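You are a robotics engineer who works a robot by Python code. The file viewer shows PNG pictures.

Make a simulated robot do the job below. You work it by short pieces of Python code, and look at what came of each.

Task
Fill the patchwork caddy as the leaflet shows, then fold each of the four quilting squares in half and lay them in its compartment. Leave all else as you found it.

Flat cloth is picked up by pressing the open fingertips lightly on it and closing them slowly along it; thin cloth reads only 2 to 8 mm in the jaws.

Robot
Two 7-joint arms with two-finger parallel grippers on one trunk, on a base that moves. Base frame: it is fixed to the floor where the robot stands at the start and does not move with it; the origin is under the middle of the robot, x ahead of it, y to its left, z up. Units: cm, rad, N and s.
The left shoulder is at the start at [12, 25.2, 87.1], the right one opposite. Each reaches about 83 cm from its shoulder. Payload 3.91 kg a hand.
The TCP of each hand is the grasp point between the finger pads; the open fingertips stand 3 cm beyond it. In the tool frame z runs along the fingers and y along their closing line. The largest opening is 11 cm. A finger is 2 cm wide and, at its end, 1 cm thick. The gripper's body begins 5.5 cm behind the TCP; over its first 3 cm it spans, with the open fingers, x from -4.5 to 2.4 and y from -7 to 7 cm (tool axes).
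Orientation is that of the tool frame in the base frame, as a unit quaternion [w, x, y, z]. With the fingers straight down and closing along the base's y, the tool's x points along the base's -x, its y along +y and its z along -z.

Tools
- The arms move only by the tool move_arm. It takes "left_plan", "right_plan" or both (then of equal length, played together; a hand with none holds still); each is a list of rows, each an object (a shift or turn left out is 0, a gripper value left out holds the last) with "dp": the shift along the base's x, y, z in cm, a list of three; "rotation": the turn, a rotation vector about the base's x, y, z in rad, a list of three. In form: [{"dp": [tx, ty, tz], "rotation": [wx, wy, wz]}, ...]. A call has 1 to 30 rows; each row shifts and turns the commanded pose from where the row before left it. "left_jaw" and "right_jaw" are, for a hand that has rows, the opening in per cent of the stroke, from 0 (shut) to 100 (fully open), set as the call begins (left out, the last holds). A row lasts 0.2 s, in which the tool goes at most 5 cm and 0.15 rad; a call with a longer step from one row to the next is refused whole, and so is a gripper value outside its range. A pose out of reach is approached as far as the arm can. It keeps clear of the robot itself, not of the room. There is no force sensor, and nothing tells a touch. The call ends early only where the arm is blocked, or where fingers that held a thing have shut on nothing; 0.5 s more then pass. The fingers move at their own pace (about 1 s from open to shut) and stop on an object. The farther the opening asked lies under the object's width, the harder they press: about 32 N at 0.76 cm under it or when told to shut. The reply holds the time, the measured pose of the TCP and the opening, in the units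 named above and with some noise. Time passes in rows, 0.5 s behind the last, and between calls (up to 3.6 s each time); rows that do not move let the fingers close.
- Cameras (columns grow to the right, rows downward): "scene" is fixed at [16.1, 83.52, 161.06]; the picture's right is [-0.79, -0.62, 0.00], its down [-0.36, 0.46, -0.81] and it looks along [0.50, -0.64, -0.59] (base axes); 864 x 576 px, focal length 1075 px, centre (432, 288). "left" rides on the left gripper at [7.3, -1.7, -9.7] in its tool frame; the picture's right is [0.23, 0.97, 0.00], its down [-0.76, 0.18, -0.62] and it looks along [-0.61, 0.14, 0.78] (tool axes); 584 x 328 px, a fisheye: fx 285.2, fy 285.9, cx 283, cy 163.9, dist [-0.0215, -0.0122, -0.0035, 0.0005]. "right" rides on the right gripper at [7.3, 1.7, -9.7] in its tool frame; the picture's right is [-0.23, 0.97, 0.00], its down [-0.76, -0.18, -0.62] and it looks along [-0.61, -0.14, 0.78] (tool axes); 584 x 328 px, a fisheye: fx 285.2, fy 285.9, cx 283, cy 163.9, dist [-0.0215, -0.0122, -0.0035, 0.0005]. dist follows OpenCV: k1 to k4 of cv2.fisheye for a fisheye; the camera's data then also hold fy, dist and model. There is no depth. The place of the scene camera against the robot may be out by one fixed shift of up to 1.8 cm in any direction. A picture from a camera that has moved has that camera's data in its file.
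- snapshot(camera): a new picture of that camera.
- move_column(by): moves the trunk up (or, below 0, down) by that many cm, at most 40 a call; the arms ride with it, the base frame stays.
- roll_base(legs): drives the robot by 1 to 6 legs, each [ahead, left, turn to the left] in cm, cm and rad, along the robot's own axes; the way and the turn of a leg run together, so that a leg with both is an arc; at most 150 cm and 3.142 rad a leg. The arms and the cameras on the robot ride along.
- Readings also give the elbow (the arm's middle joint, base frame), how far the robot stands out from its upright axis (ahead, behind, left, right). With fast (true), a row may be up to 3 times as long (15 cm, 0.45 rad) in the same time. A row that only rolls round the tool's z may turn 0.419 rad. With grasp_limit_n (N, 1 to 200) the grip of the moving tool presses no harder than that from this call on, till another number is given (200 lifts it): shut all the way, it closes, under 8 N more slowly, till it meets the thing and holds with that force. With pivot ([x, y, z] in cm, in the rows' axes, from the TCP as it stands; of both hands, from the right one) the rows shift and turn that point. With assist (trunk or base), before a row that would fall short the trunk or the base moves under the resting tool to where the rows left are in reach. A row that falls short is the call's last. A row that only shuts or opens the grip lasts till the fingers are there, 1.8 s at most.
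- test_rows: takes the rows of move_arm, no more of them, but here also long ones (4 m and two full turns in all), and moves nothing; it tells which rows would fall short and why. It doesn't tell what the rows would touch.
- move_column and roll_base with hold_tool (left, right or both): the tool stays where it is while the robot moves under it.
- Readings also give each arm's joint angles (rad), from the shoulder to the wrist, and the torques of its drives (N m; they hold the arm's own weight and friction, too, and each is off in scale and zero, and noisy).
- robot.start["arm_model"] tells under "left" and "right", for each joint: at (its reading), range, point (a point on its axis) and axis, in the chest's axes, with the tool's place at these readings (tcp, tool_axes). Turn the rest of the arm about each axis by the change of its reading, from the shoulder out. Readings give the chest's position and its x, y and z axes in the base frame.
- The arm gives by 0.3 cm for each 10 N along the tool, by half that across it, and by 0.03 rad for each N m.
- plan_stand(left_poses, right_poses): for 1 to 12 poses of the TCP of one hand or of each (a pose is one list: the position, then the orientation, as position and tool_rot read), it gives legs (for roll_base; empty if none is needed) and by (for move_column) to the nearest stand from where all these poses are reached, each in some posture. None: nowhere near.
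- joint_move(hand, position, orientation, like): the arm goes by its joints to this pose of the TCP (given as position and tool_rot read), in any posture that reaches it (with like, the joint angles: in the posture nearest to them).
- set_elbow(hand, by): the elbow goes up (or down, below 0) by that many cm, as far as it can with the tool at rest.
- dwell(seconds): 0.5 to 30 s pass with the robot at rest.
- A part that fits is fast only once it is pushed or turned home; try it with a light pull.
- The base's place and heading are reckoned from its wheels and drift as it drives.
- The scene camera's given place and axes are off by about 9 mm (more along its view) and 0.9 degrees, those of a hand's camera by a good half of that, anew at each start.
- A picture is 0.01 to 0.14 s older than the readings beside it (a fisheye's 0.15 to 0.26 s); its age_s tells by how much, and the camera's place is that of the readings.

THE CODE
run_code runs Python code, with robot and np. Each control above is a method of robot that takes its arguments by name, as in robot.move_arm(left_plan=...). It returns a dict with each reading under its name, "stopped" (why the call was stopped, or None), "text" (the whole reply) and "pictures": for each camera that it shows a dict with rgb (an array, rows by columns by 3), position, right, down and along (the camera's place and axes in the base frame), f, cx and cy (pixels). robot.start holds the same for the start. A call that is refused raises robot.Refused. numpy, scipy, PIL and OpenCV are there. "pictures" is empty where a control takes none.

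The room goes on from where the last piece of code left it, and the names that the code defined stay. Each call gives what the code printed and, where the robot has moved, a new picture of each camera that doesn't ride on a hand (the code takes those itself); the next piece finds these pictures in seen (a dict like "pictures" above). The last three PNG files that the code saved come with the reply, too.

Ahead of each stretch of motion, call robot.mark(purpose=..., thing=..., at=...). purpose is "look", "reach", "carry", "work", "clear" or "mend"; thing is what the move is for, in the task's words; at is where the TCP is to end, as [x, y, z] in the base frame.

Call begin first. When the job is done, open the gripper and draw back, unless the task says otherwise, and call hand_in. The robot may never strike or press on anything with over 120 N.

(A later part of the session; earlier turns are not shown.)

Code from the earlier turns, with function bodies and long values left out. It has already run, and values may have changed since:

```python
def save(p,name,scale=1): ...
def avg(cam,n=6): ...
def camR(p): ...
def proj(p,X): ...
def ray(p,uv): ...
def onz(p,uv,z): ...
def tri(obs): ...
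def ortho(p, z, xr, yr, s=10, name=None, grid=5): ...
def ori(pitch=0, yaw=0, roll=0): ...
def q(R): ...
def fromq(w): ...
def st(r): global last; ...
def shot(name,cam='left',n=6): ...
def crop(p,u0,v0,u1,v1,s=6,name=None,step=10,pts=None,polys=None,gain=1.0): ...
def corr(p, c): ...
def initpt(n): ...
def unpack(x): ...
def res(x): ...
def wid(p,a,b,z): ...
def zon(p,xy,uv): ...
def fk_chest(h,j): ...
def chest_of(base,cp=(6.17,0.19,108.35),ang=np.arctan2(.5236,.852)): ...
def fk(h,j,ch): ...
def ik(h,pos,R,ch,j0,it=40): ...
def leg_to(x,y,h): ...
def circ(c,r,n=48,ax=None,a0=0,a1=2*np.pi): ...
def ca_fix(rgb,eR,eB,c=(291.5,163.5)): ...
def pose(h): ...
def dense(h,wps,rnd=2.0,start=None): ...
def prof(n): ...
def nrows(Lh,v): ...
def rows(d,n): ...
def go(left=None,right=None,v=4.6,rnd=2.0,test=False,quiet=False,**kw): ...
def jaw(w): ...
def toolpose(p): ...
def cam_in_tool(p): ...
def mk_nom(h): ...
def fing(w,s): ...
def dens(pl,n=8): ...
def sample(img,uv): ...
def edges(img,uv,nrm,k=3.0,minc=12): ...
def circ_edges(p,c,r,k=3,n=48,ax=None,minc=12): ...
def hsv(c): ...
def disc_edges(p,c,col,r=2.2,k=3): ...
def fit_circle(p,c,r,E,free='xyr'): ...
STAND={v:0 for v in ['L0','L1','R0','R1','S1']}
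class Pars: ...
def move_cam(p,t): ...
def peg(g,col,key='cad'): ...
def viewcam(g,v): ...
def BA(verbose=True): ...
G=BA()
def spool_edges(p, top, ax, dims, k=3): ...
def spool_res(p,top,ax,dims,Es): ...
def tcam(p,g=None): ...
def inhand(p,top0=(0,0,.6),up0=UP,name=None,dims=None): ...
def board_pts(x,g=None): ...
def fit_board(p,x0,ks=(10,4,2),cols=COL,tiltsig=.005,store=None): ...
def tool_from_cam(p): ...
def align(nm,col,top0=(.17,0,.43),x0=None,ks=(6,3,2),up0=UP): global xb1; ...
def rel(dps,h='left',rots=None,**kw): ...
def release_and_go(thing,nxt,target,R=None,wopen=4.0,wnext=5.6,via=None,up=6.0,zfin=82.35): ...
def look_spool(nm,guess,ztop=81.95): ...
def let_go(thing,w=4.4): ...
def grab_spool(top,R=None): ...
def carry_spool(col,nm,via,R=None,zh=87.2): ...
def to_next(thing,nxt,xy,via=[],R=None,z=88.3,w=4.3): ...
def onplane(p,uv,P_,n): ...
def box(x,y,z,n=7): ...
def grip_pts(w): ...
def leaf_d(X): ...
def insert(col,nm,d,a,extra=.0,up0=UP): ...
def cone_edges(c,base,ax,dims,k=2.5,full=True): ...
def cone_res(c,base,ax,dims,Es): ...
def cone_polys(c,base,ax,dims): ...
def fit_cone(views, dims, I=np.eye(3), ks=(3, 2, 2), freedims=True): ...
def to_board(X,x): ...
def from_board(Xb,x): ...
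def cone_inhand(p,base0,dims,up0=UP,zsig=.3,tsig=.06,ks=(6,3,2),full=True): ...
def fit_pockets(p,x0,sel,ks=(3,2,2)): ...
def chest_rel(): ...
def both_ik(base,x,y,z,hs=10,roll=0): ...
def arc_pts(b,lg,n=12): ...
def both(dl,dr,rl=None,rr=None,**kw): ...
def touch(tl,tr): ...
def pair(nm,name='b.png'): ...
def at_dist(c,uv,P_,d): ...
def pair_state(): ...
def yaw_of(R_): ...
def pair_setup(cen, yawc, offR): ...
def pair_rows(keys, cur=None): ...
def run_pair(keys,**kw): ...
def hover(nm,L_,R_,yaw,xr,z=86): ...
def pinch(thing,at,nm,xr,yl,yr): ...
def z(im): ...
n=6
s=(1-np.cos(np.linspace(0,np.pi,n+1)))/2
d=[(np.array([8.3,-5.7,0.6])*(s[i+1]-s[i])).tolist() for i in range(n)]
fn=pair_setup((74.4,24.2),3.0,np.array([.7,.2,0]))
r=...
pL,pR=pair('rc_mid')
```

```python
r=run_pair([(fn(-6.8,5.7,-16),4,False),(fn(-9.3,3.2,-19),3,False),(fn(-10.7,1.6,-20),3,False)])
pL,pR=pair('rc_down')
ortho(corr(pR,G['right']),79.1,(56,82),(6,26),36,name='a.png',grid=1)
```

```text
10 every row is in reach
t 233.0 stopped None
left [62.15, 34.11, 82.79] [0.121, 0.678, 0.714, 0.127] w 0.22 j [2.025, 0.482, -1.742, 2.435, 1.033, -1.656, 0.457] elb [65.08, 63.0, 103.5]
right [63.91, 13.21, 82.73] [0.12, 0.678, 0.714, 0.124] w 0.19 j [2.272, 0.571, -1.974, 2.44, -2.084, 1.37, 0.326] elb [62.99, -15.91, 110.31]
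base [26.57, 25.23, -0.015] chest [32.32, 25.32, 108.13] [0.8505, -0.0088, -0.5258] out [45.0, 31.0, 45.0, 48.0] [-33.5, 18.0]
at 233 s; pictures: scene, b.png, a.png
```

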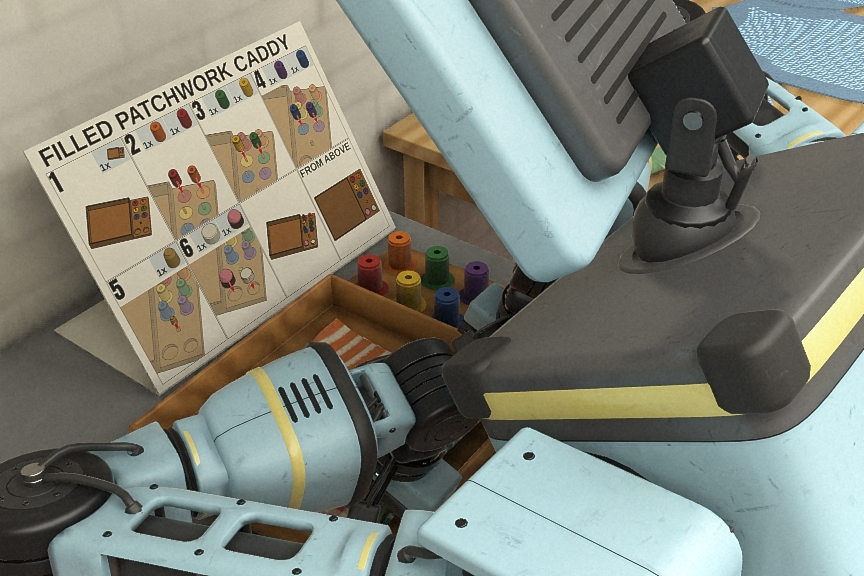

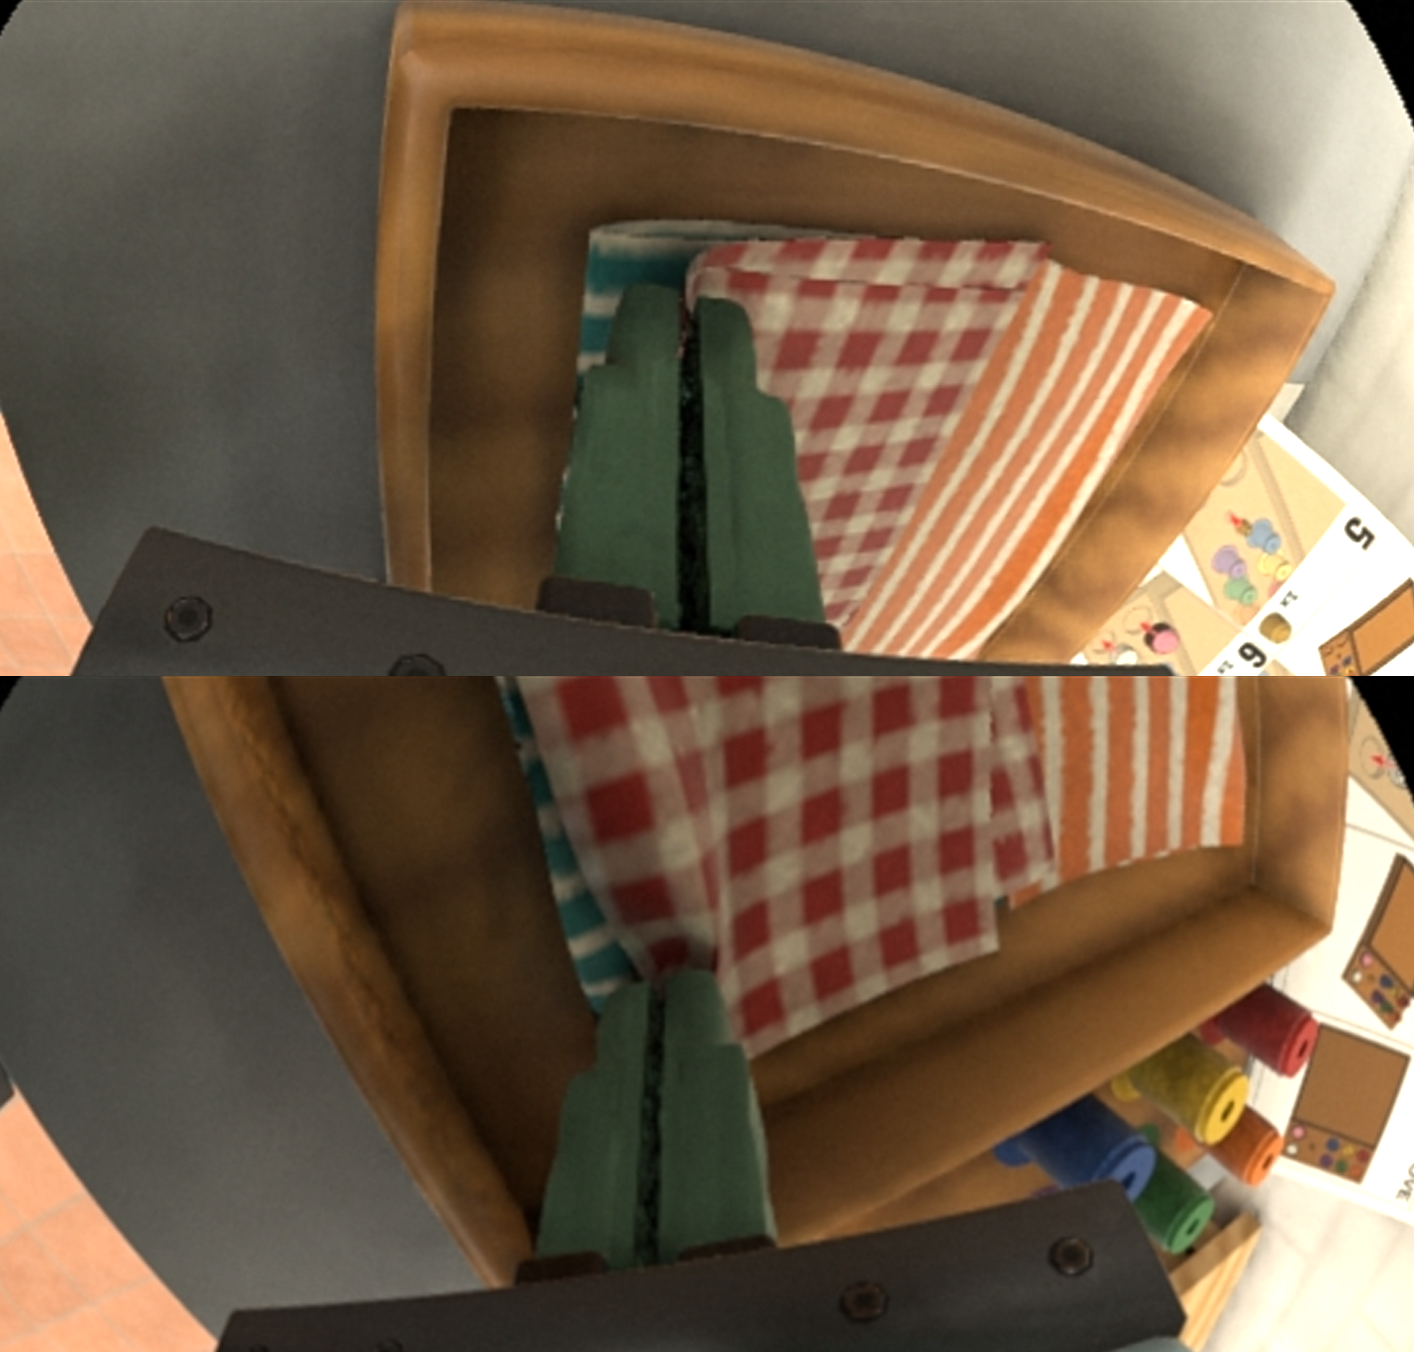

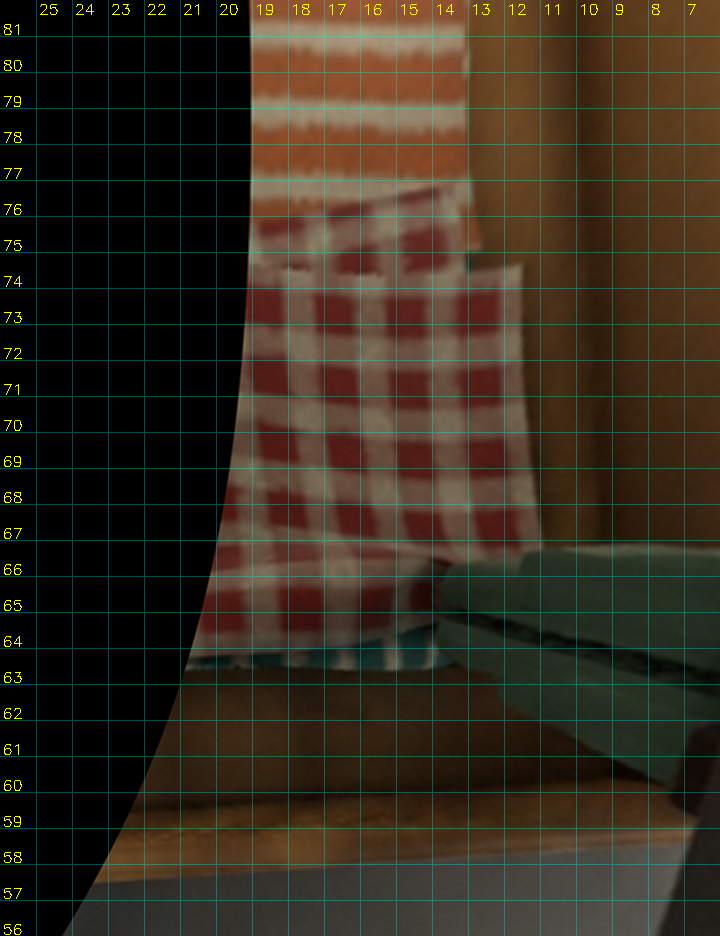

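```python
robot.mark(purpose='clear',thing='red-check quilting square',at=[69,34.5,93])
z=[[0,0,0]]*2
r=both(z,z,left_jaw=jaw(1.9),right_jaw=jaw(1.9))
r=run_pair([(fn(-11.4,4.1,-16),2,False),(fn(-10.5,7.8,-10),2,False),(fn(-8,11,-4),2,False),(fn(-5,12.5,0),3,False)])
pL,pR=pair('rc_done')
ortho(corr(pL,G['left']),79.1,(56,90),(6,42),24,name='a.png',grid=2)
ortho(corr(pR,G['right']),79.1,(56,82),(6,26),36,name='c.png',grid=1)
```

```text
t 233.7 stopped None
left [62.13, 34.1, 82.79] [0.121, 0.678, 0.714, 0.127] w 1.92 j [2.025, 0.482, -1.742, 2.435, 1.033, -1.656, 0.457] elb [65.08, 63.0, 103.5]
right [63.88, 13.19, 82.72] [0.121, 0.678, 0.713, 0.128] w 1.89 j [2.271, 0.574, -1.976, 2.447, -2.096, 1.37, 0.332] elb [62.9, -16.01, 110.19]
base [26.57, 25.23, -0.015] chest [32.32, 25.31, 108.13] [0.8506, -0.0087, -0.5258] out [45.0, 31.0, 45.0, 48.0] [-33.5, 18.0]
torq [12.88, 1.31, 7.37, 0.21, -0.42, -0.28, 0.05] [12.95, 0.4, 6.57, 0.83, -0.31, 0.18, 0.01]
9 every row is in reach
t 236.0 stopped None
left [68.89, 34.53, 93.88] [-0.003, 0.688, 0.725, 0.002] w 1.92 j [2.187, 0.541, -1.461, 2.042, 1.686, -1.679, 0.002] elb [64.4, 64.8, 109.39]
right [70.68, 13.52, 93.9] [-0.001, 0.688, 0.726, -0.001] w 1.89 j [2.426, 0.579, -1.742, 1.997, -1.337, 1.468, -0.251] elb [61.89, -15.92, 115.41]
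base [26.57, 25.23, -0.015] chest [32.3, 25.3, 108.19] [0.8509, -0.0087, -0.5253] out [50.0, 31.0, 46.0, 48.0] [-33.5, 18.0]
at 236 s; pictures: scene, b.png, a.png, c.png
```

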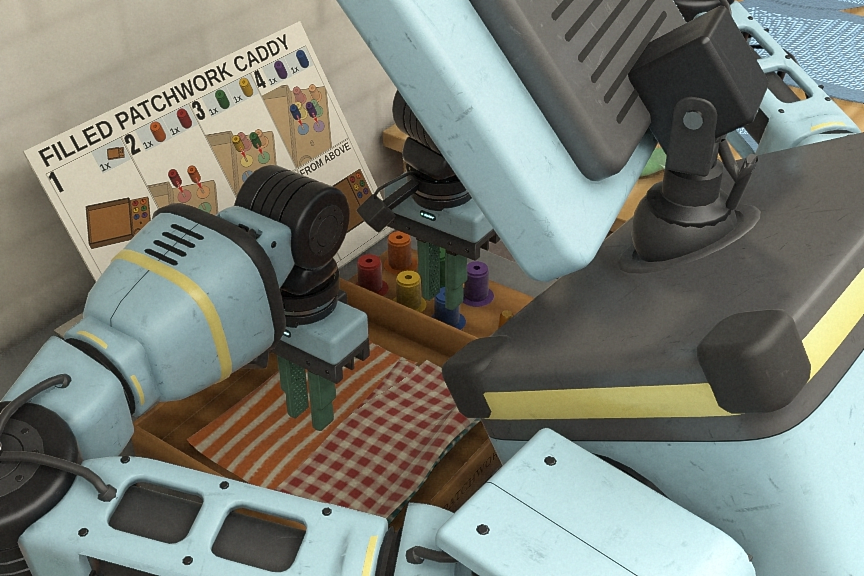

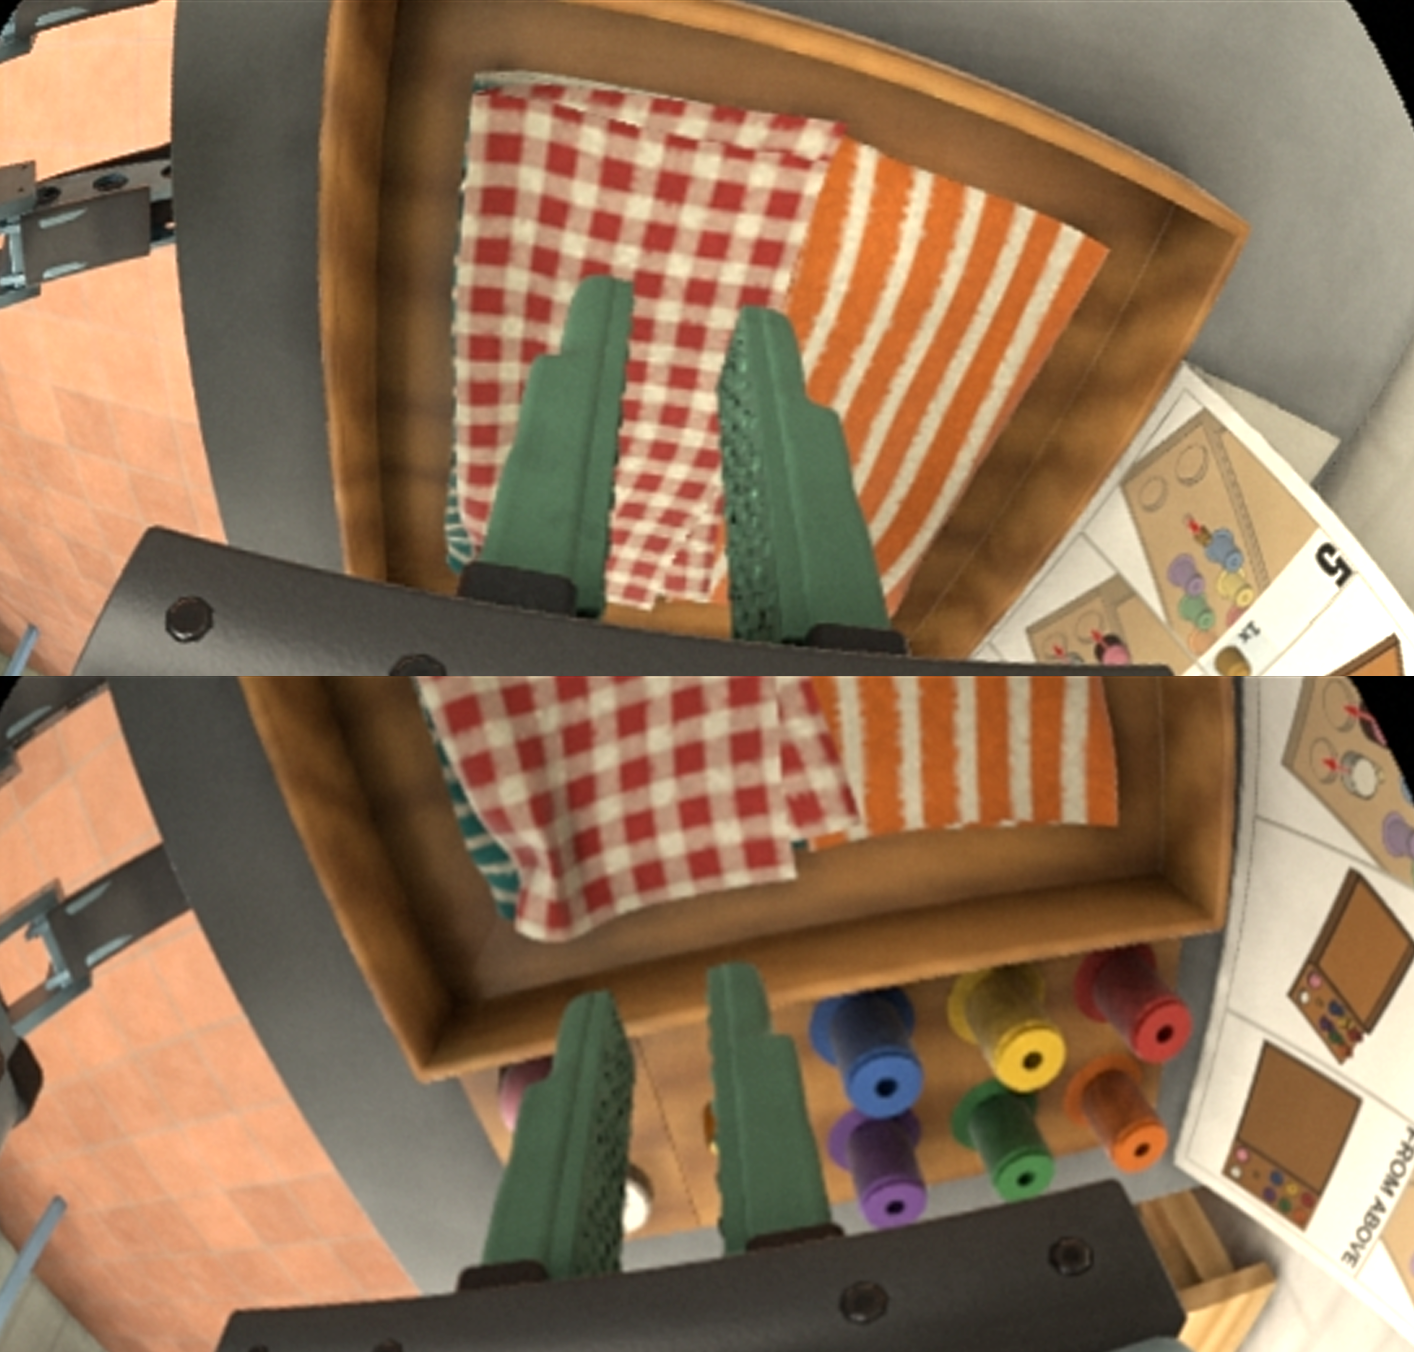

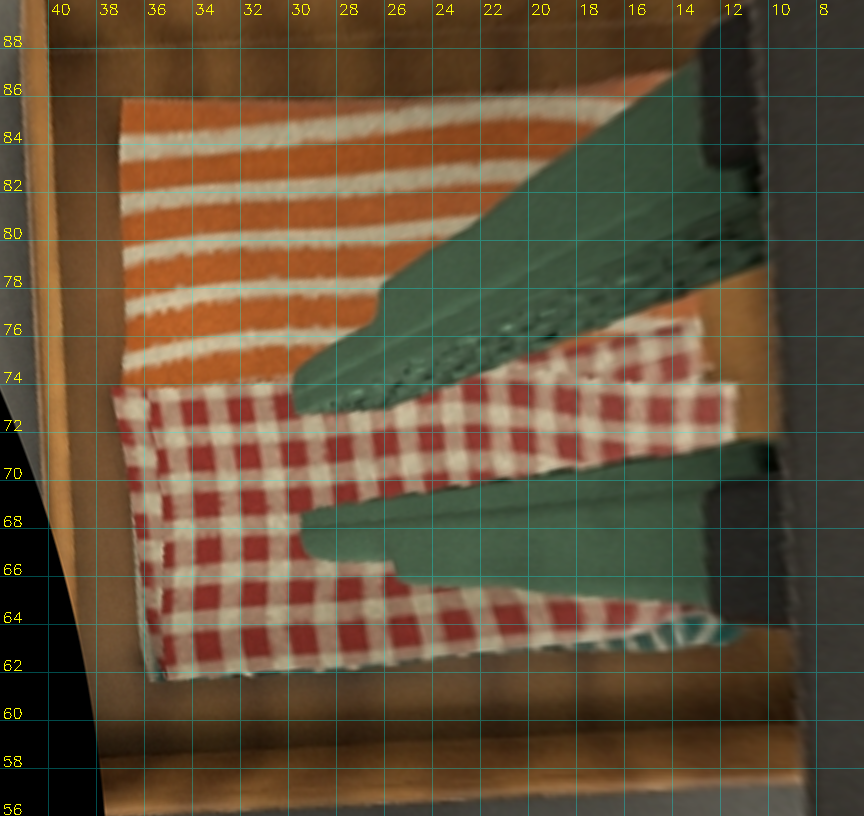

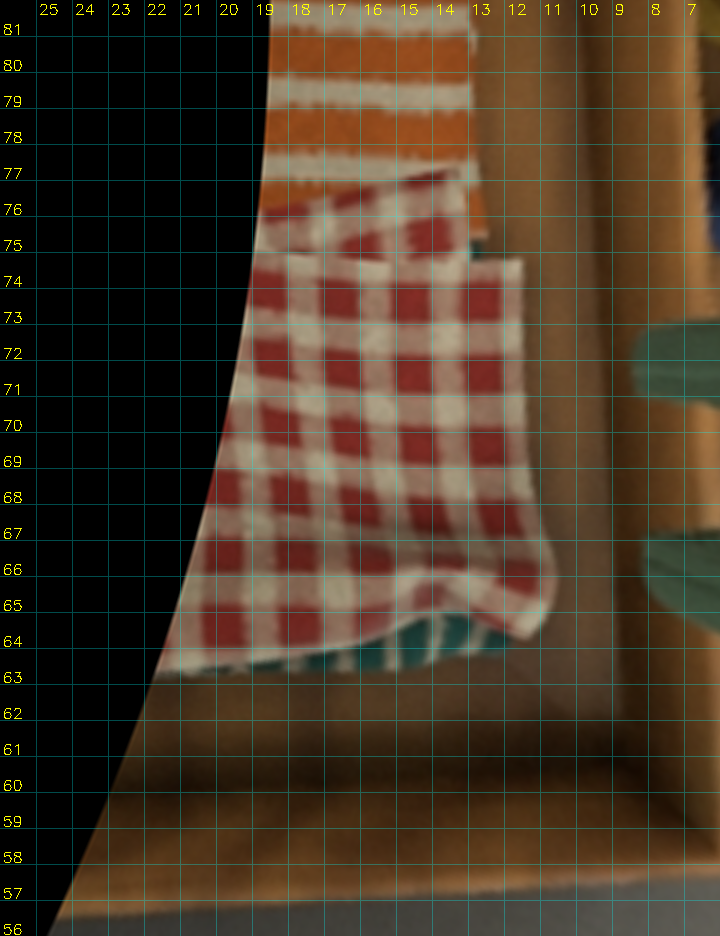

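```python
robot.mark(purpose='mend',thing='red-check quilting square',at=[72.2,12.2,81.9])
Rr=ori(0,3-90)
r=go(right=[(np.array([72.2,12.2,87.0]),Rr),(np.array([72.2,12.2,82.7]),Rr)],v=3.0)
print(r['right_joint torques'])
pL,pR=pair('rc_s0')
ortho(corr(pR,G['right']),78.9,(60,82),(6,22),40,name='a.png',grid=1)
```

```text
t 237.6 stopped None
left [68.88, 34.53, 93.89] [-0.003, 0.688, 0.726, 0.002] w 1.92 j [2.192, 0.541, -1.457, 2.044, 1.688, -1.682, 0.005] elb [64.4, 64.69, 109.29]
right [72.16, 12.17, 82.63] [0.004, 0.687, 0.726, -0.002] w 1.89 j [2.253, 0.578, -1.89, 1.963, -1.571, 1.307, -0.269] elb [62.89, -16.01, 109.79]
base [26.57, 25.23, -0.015] chest [32.34, 25.29, 108.01] [0.8499, -0.0087, -0.5269] out [52.0, 31.0, 46.0, 48.0] [-33.5, 18.0]
[16.23, 0.15, 8.18, -0.18, -0.04, -0.01, 0.04]
at 238 s; pictures: scene, b.png, a.png
```

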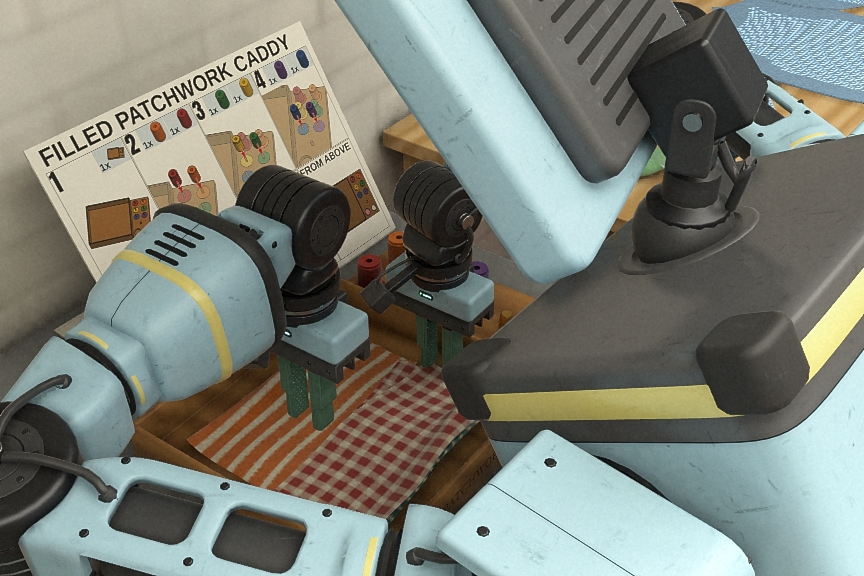

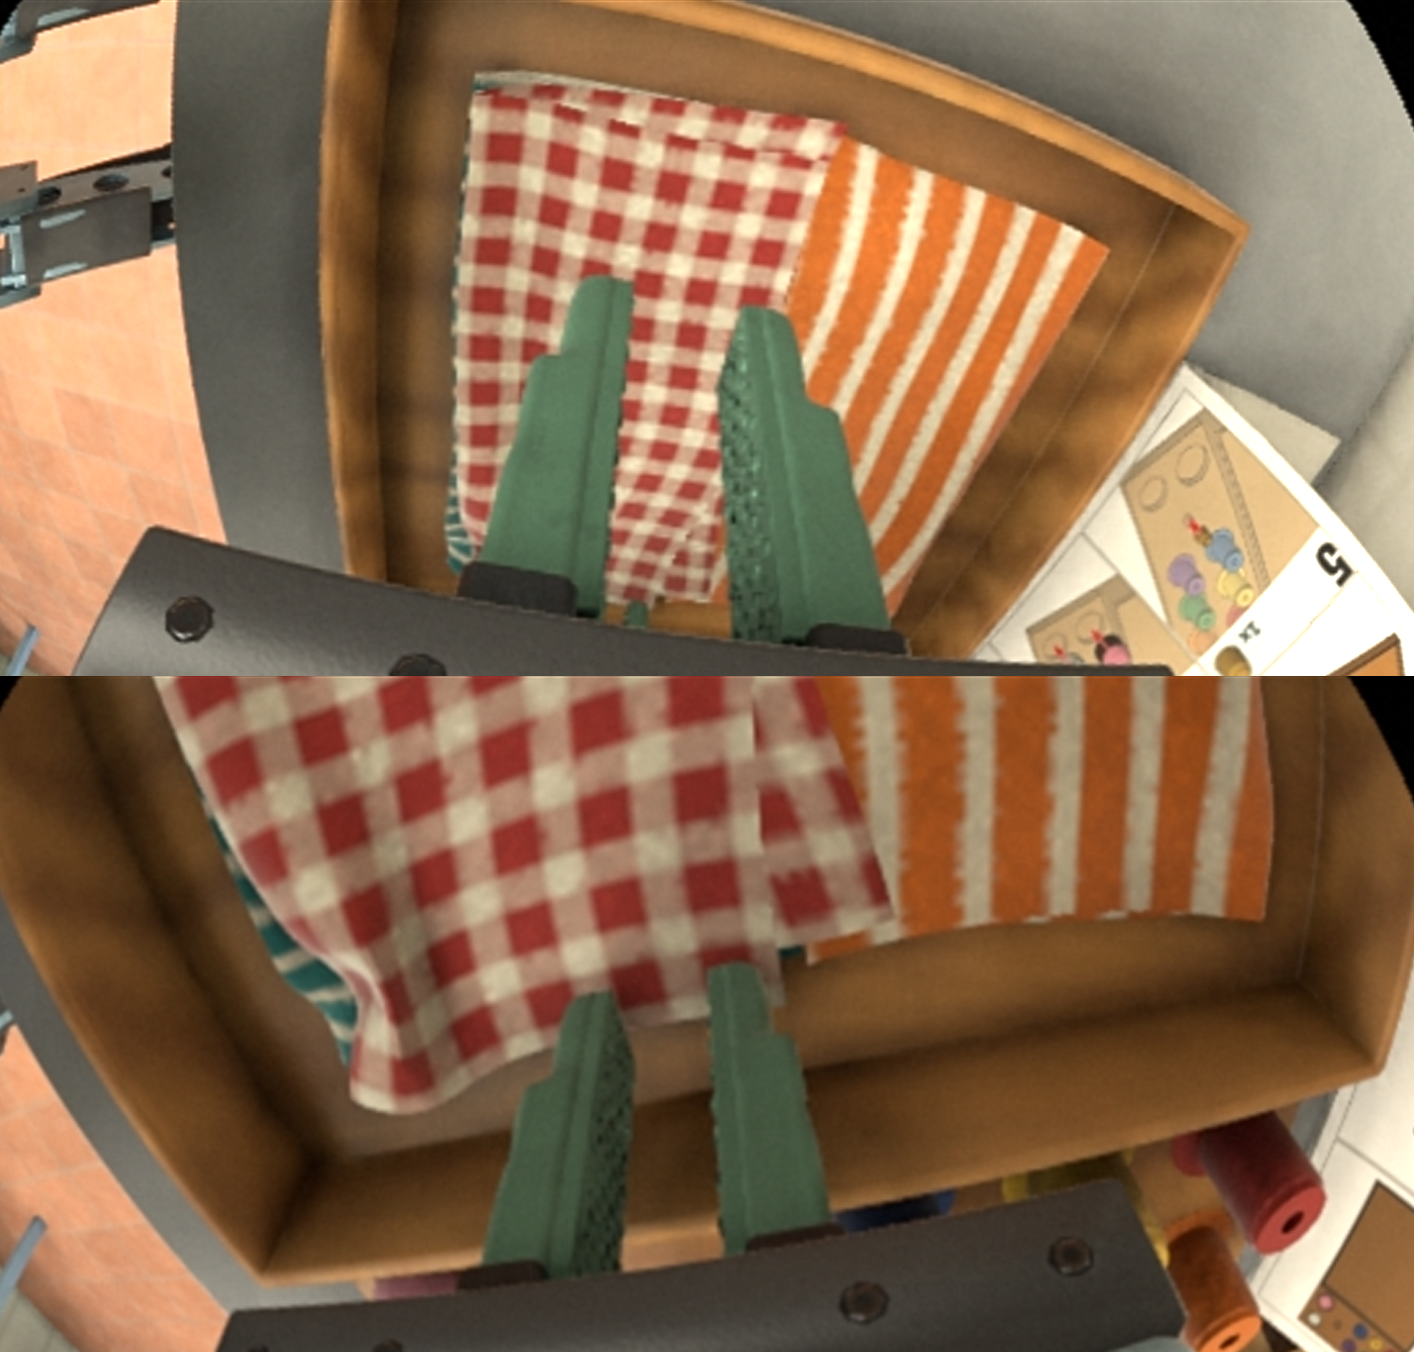

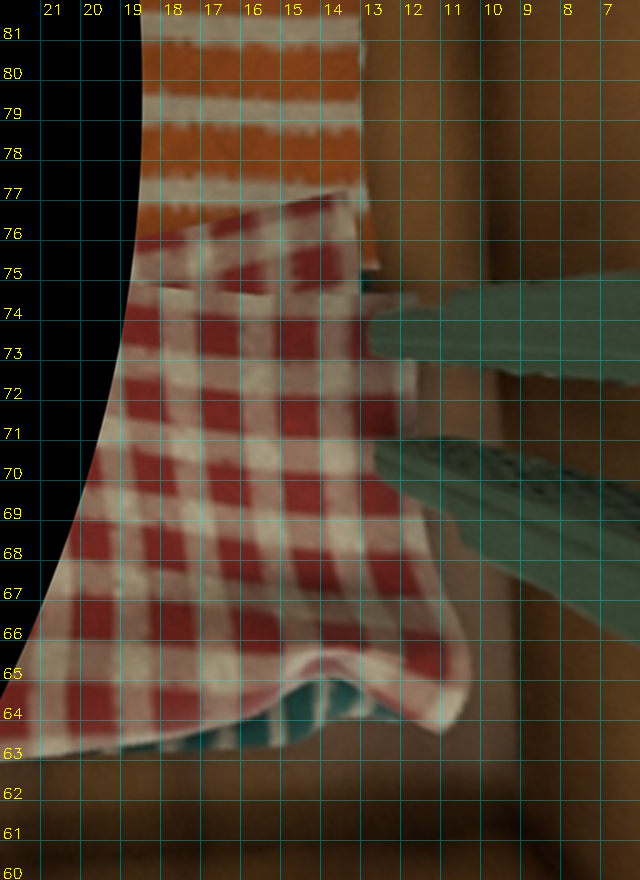

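```python
r=robot.move_arm(right_plan=[{'dp':[0,0,-0.6]},{'dp':[0,0,-0.35]},{'dp':[0,0,0]},{'dp':[0.4,0.2,0]},{'dp':[0.5,0.25,0]},{'dp':[0.4,0.2,0]}]); st(r)
print(r['right_joint torques'])
pL,pR=pair('rc_s1')
ortho(corr(pR,G['right']),78.9,(60,82),(6,22),40,name='a.png',grid=1)
```

```text
t 239.1 stopped None
left [68.86, 34.46, 93.87] [-0.003, 0.688, 0.725, 0.002] w 1.92 j [2.192, 0.538, -1.457, 2.04, 1.688, -1.682, 0.005] elb [64.5, 64.71, 109.33]
right [73.44, 12.83, 81.92] [0.004, 0.687, 0.727, -0.002] w 1.87 j [2.232, 0.546, -1.885, 1.901, -1.573, 1.304, -0.297] elb [63.5, -15.0, 109.2]
base [26.57, 25.23, -0.015] chest [32.29, 25.29, 108.02] [0.8502, -0.0087, -0.5264] out [53.0, 31.0, 46.0, 47.0] [-33.5, 18.0]
[14.34, 0.09, 7.15, -0.92, -0.38, -0.31, 0.0]
at 240 s; pictures: scene, b.png, a.png
```

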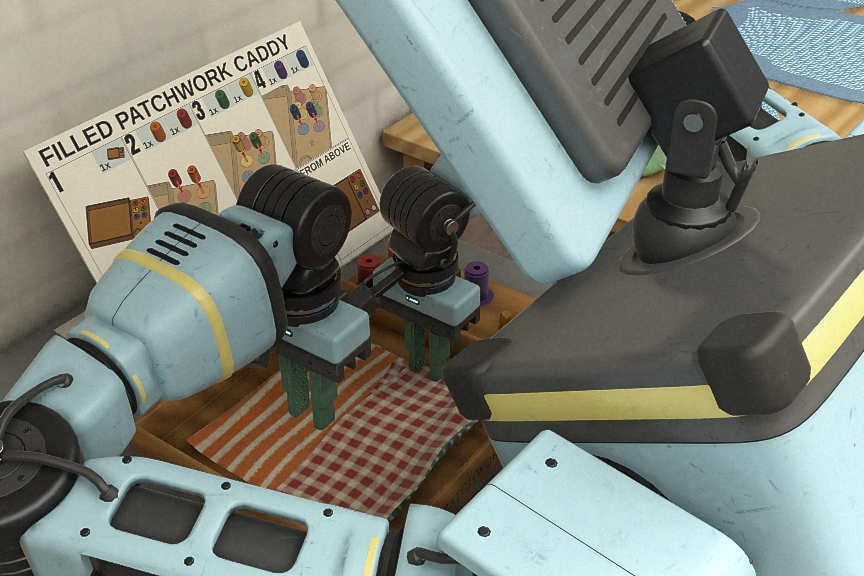

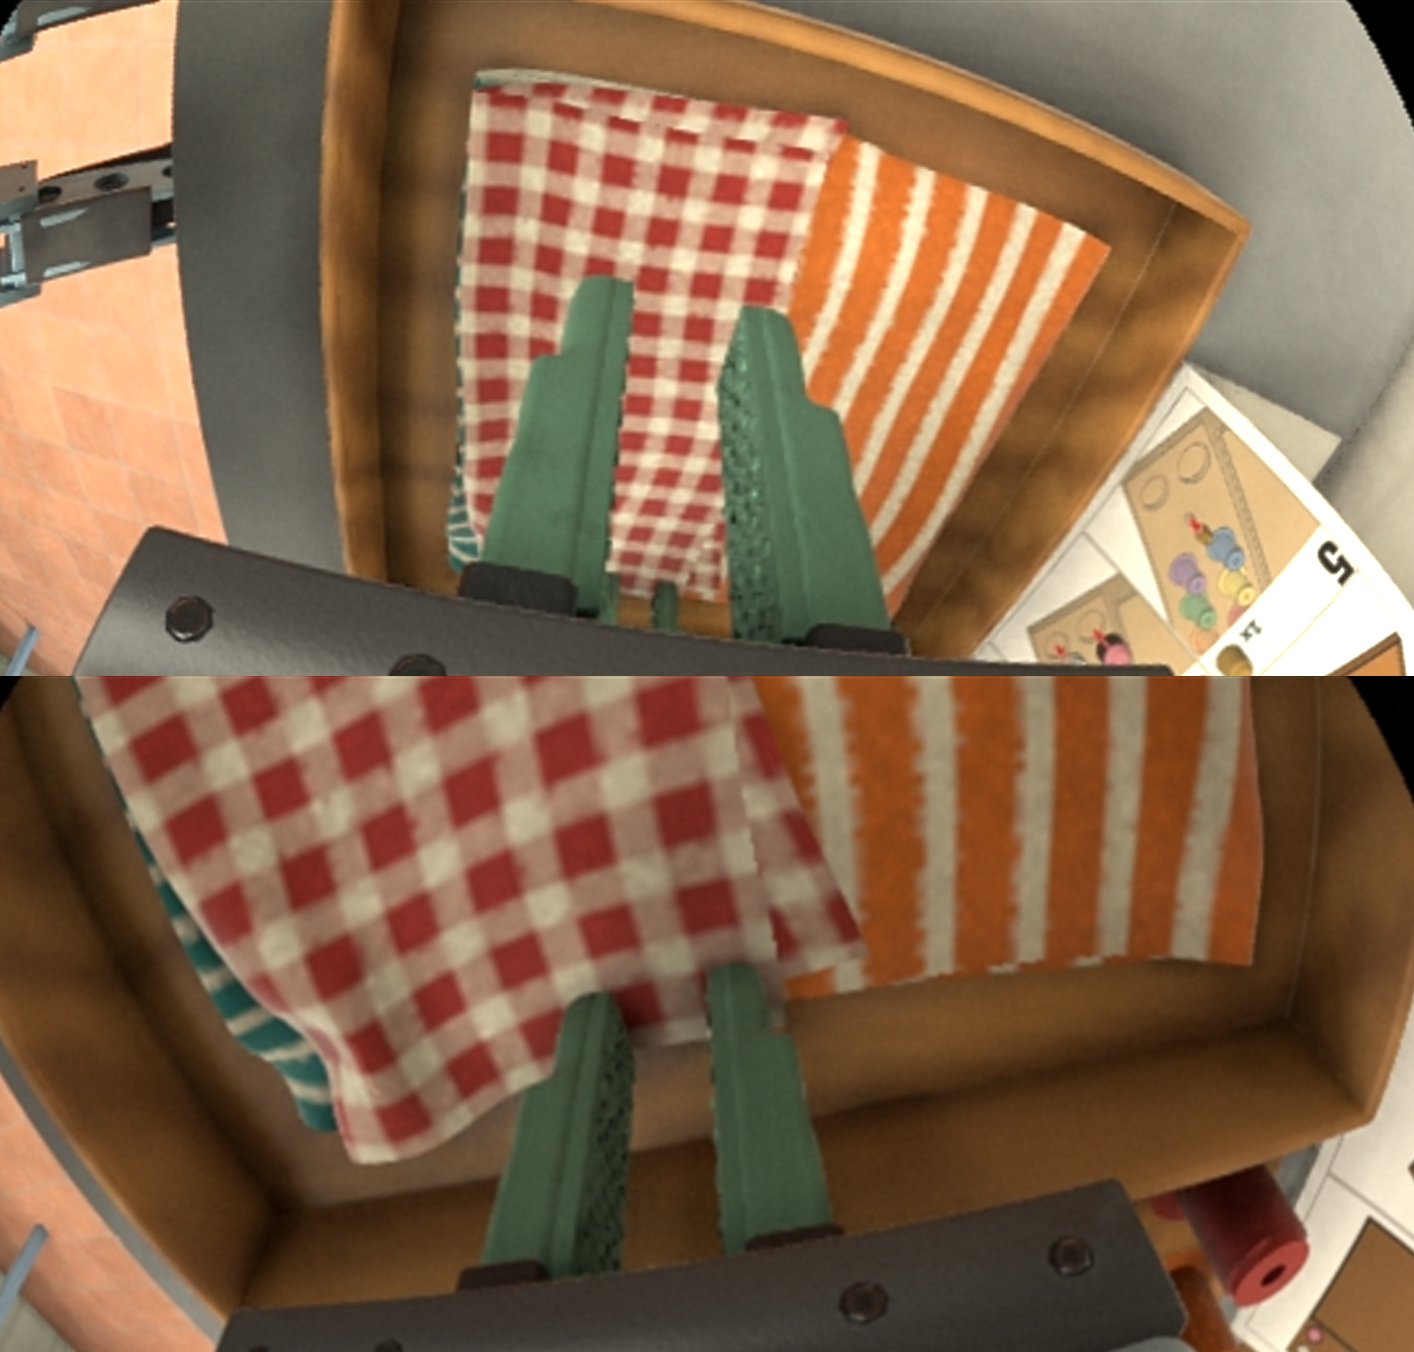

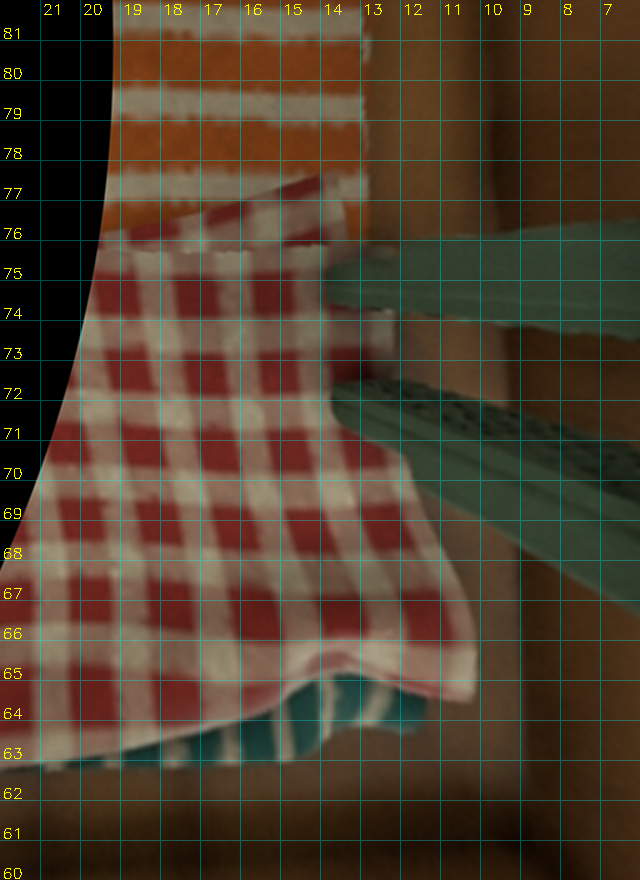

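```python
r=robot.move_arm(right_plan=[{'dp':[0.4,0.2,0.08]},{'dp':[0.5,0.25,0]},{'dp':[0.4,0.2,0]}]); st(r)
print(r['right_joint torques'])
pL,pR=pair('rc_s2')
ortho(corr(pR,G['right']),78.9,(60,82),(6,22),40,name='a.png',grid=1)
```

```text
t 240.6 stopped None
left [68.88, 34.46, 93.87] [-0.003, 0.688, 0.725, 0.002] w 1.92 j [2.192, 0.538, -1.457, 2.04, 1.688, -1.682, 0.005] elb [64.5, 64.71, 109.33]
right [74.77, 13.45, 81.95] [0.002, 0.69, 0.723, -0.002] w 1.89 j [2.224, 0.517, -1.874, 1.841, -1.559, 1.309, -0.318] elb [63.91, -14.1, 109.1]
base [26.57, 25.23, -0.015] chest [32.32, 25.3, 108.02] [0.85, -0.0087, -0.5267] out [54.0, 31.0, 46.0, 46.0] [-33.5, 18.0]
[15.45, 0.12, 7.78, -0.63, -0.18, -0.13, -0.01]
at 241 s; pictures: scene, b.png, a.png
```

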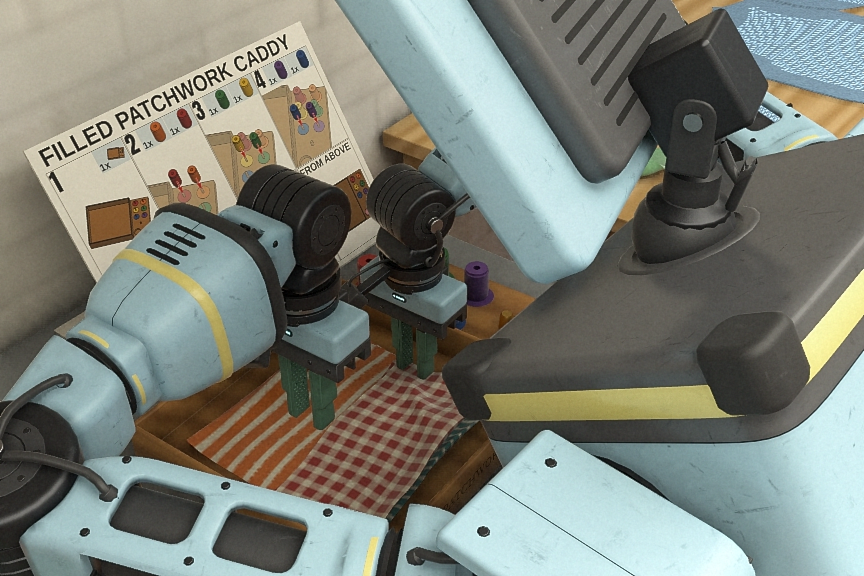

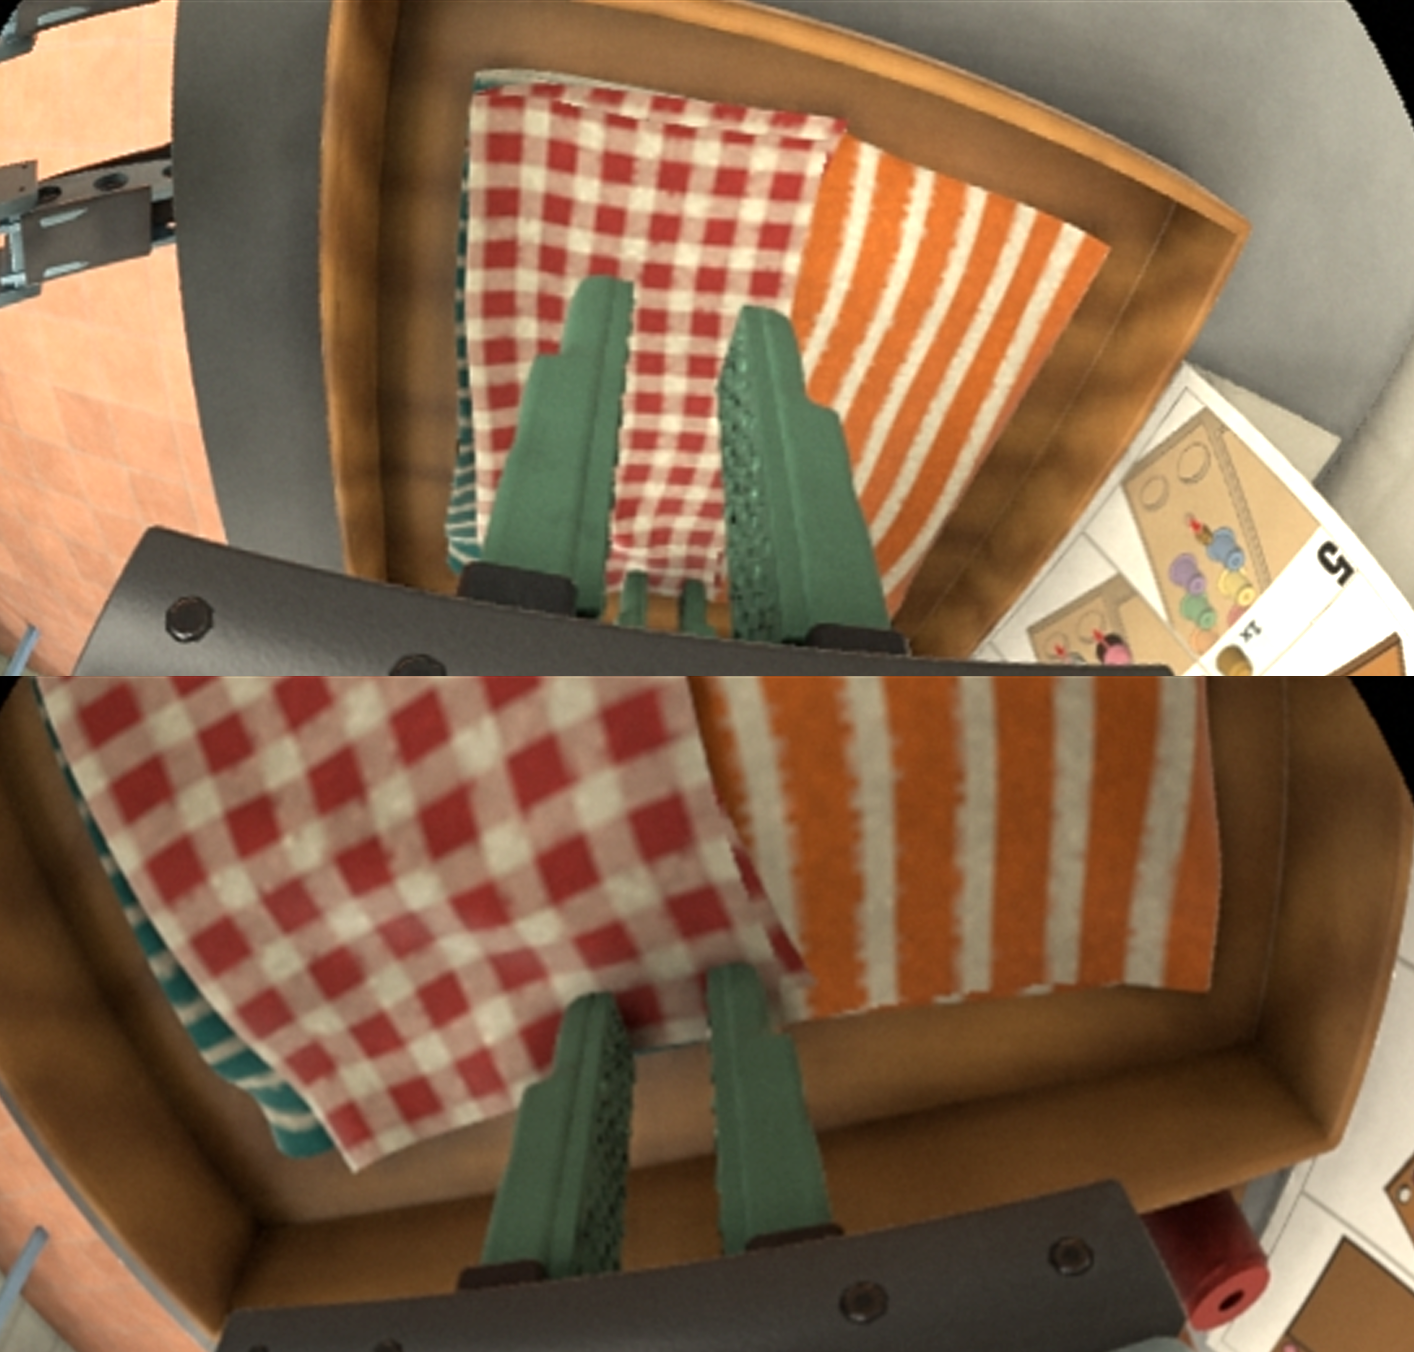

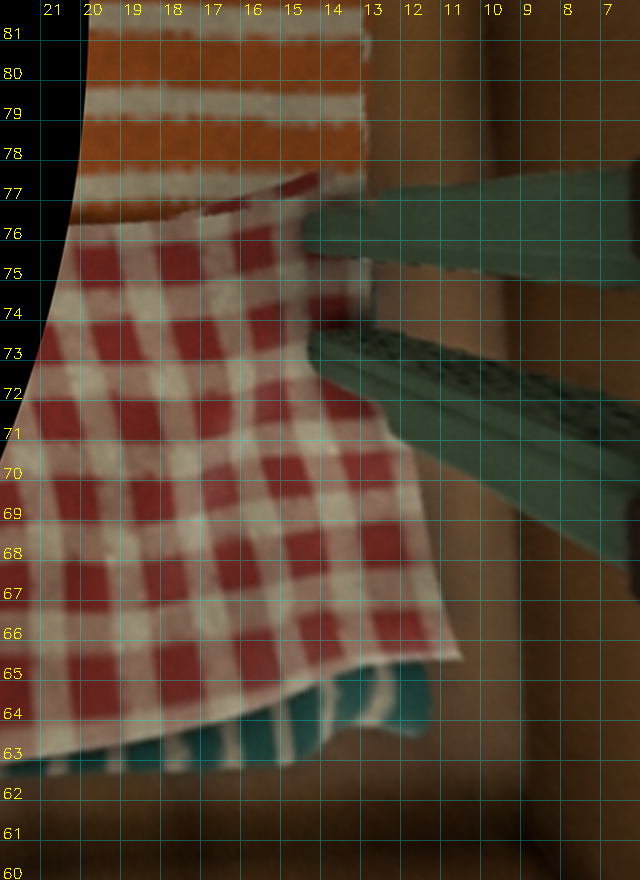

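```python
robot.mark(purpose='clear',thing='red-check quilting square',at=[73,13.5,94])
r=go(right=[(np.array([74.77,13.45,86.0]),Rr),(np.array([72.5,13.5,94.0]),Rr)],v=3.5)
pL,pR=pair('rc_s3')
ortho(corr(pR,G['right']),79.0,(56,82),(6,26),36,name='a.png',grid=1)
print(robot.start.get('stands out'), STAND)
def clr(b,hw=29,hl=31):
    c,s=np.cos(b[2]),np.sin(b[2]); m=99
    for px,py in [(50.3,122),(54.3,122)]:
        dx,dy=px-b[0],py-b[1]; a=c*dx+s*dy; l=-s*dx+c*dy
        m=min(m,max(a-hl,l-hw))
    return round(m,1)
for b in [(33,88,0.12),(33,86,0.2),(34,87,0.15),(32,87,0.2),(35,88,0.1),(33,85,0.25),(31,87,0.2)]:
    print(b,clr(b),both_ik(b,91,113.7,80.8,10.5,0))
```

```text
t 242.5 stopped None
left [68.9, 34.47, 93.86] [-0.003, 0.688, 0.726, 0.002] w 1.92 j [2.19, 0.538, -1.457, 2.04, 1.688, -1.682, 0.005] elb [64.5, 64.71, 109.33]
right [72.52, 13.54, 93.86] [0.001, 0.688, 0.726, 0.003] w 1.89 j [2.424, 0.565, -1.745, 1.934, -1.344, 1.47, -0.298] elb [62.1, -15.49, 115.19]
base [26.57, 25.23, -0.015] chest [32.33, 25.29, 108.03] [0.85, -0.0087, -0.5267] out [52.0, 31.0, 46.0, 48.0] [-33.5, 18.0]
[54.0, 32.0, 55.0, 46.0] {'L0': 0, 'L1': 0, 'R0': 0, 'R1': 0, 'S1': 0}
(33, 88, 0.12) 2.2 [(0.0, 0.57, 5, [2.01, 0.68, -1.62, 1.27, 1.52, -1.43, -1.09]), (0.0, 0.17, 1, [2.01, -0.23, -1.65, 0.7, -1.6, 1.45, -0.51])]
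(33, 86, 0.2) 2.1 [(0.0, 0.57, 5, [2.01, 0.55, -1.62, 1.12, 1.53, -1.44, -1.2]), (0.0, 0.25, 1, [2.01, -0.15, -1.65, 0.78, -1.6, 1.45, -0.44])]
(34, 87, 0.15) 2.6 [(0.0, 0.57, 5, [2.01, 0.66, -1.62, 1.27, 1.52, -1.43, -1.11]), (0.0, 0.22, 1, [2.01, -0.18, -1.65, 0.8, -1.6, 1.45, -0.44])]
(32, 87, 0.2) 0.9 [(0.0, 0.57, 5, [2.01, 0.5, -1.61, 1.06, 1.53, -1.44, -1.21]), (0.0, 0.27, 1, [2.01, -0.13, -1.65, 0.77, -1.6, 1.45, -0.47])]
(35, 88, 0.1) 2.9 [(0.0, 0.58, 5, [2.01, 0.77, -1.62, 1.41, 1.51, -1.43, -1.03]), (0.0, 0.18, 1, [2.01, -0.22, -1.66, 0.81, -1.61, 1.45, -0.44])]
(33, 85, 0.25) 1.6 [(0.0, 0.57, 5, [2.01, 0.46, -1.61, 1.01, 1.54, -1.44, -1.26]), (0.0, 0.32, 1, [2.02, -0.09, -1.65, 0.84, -1.6, 1.45, -0.39])]
(31, 87, 0.2) 0.7 [(0.0, 0.56, 5, [2.01, 0.46, -1.61, 0.99, 1.54, -1.44, -1.24]), (0.0, 0.24, 1, [2.01, -0.16, -1.64, 0.68, -1.6, 1.45, -0.52])]
at 242 s; pictures: scene, b.png, a.png
```

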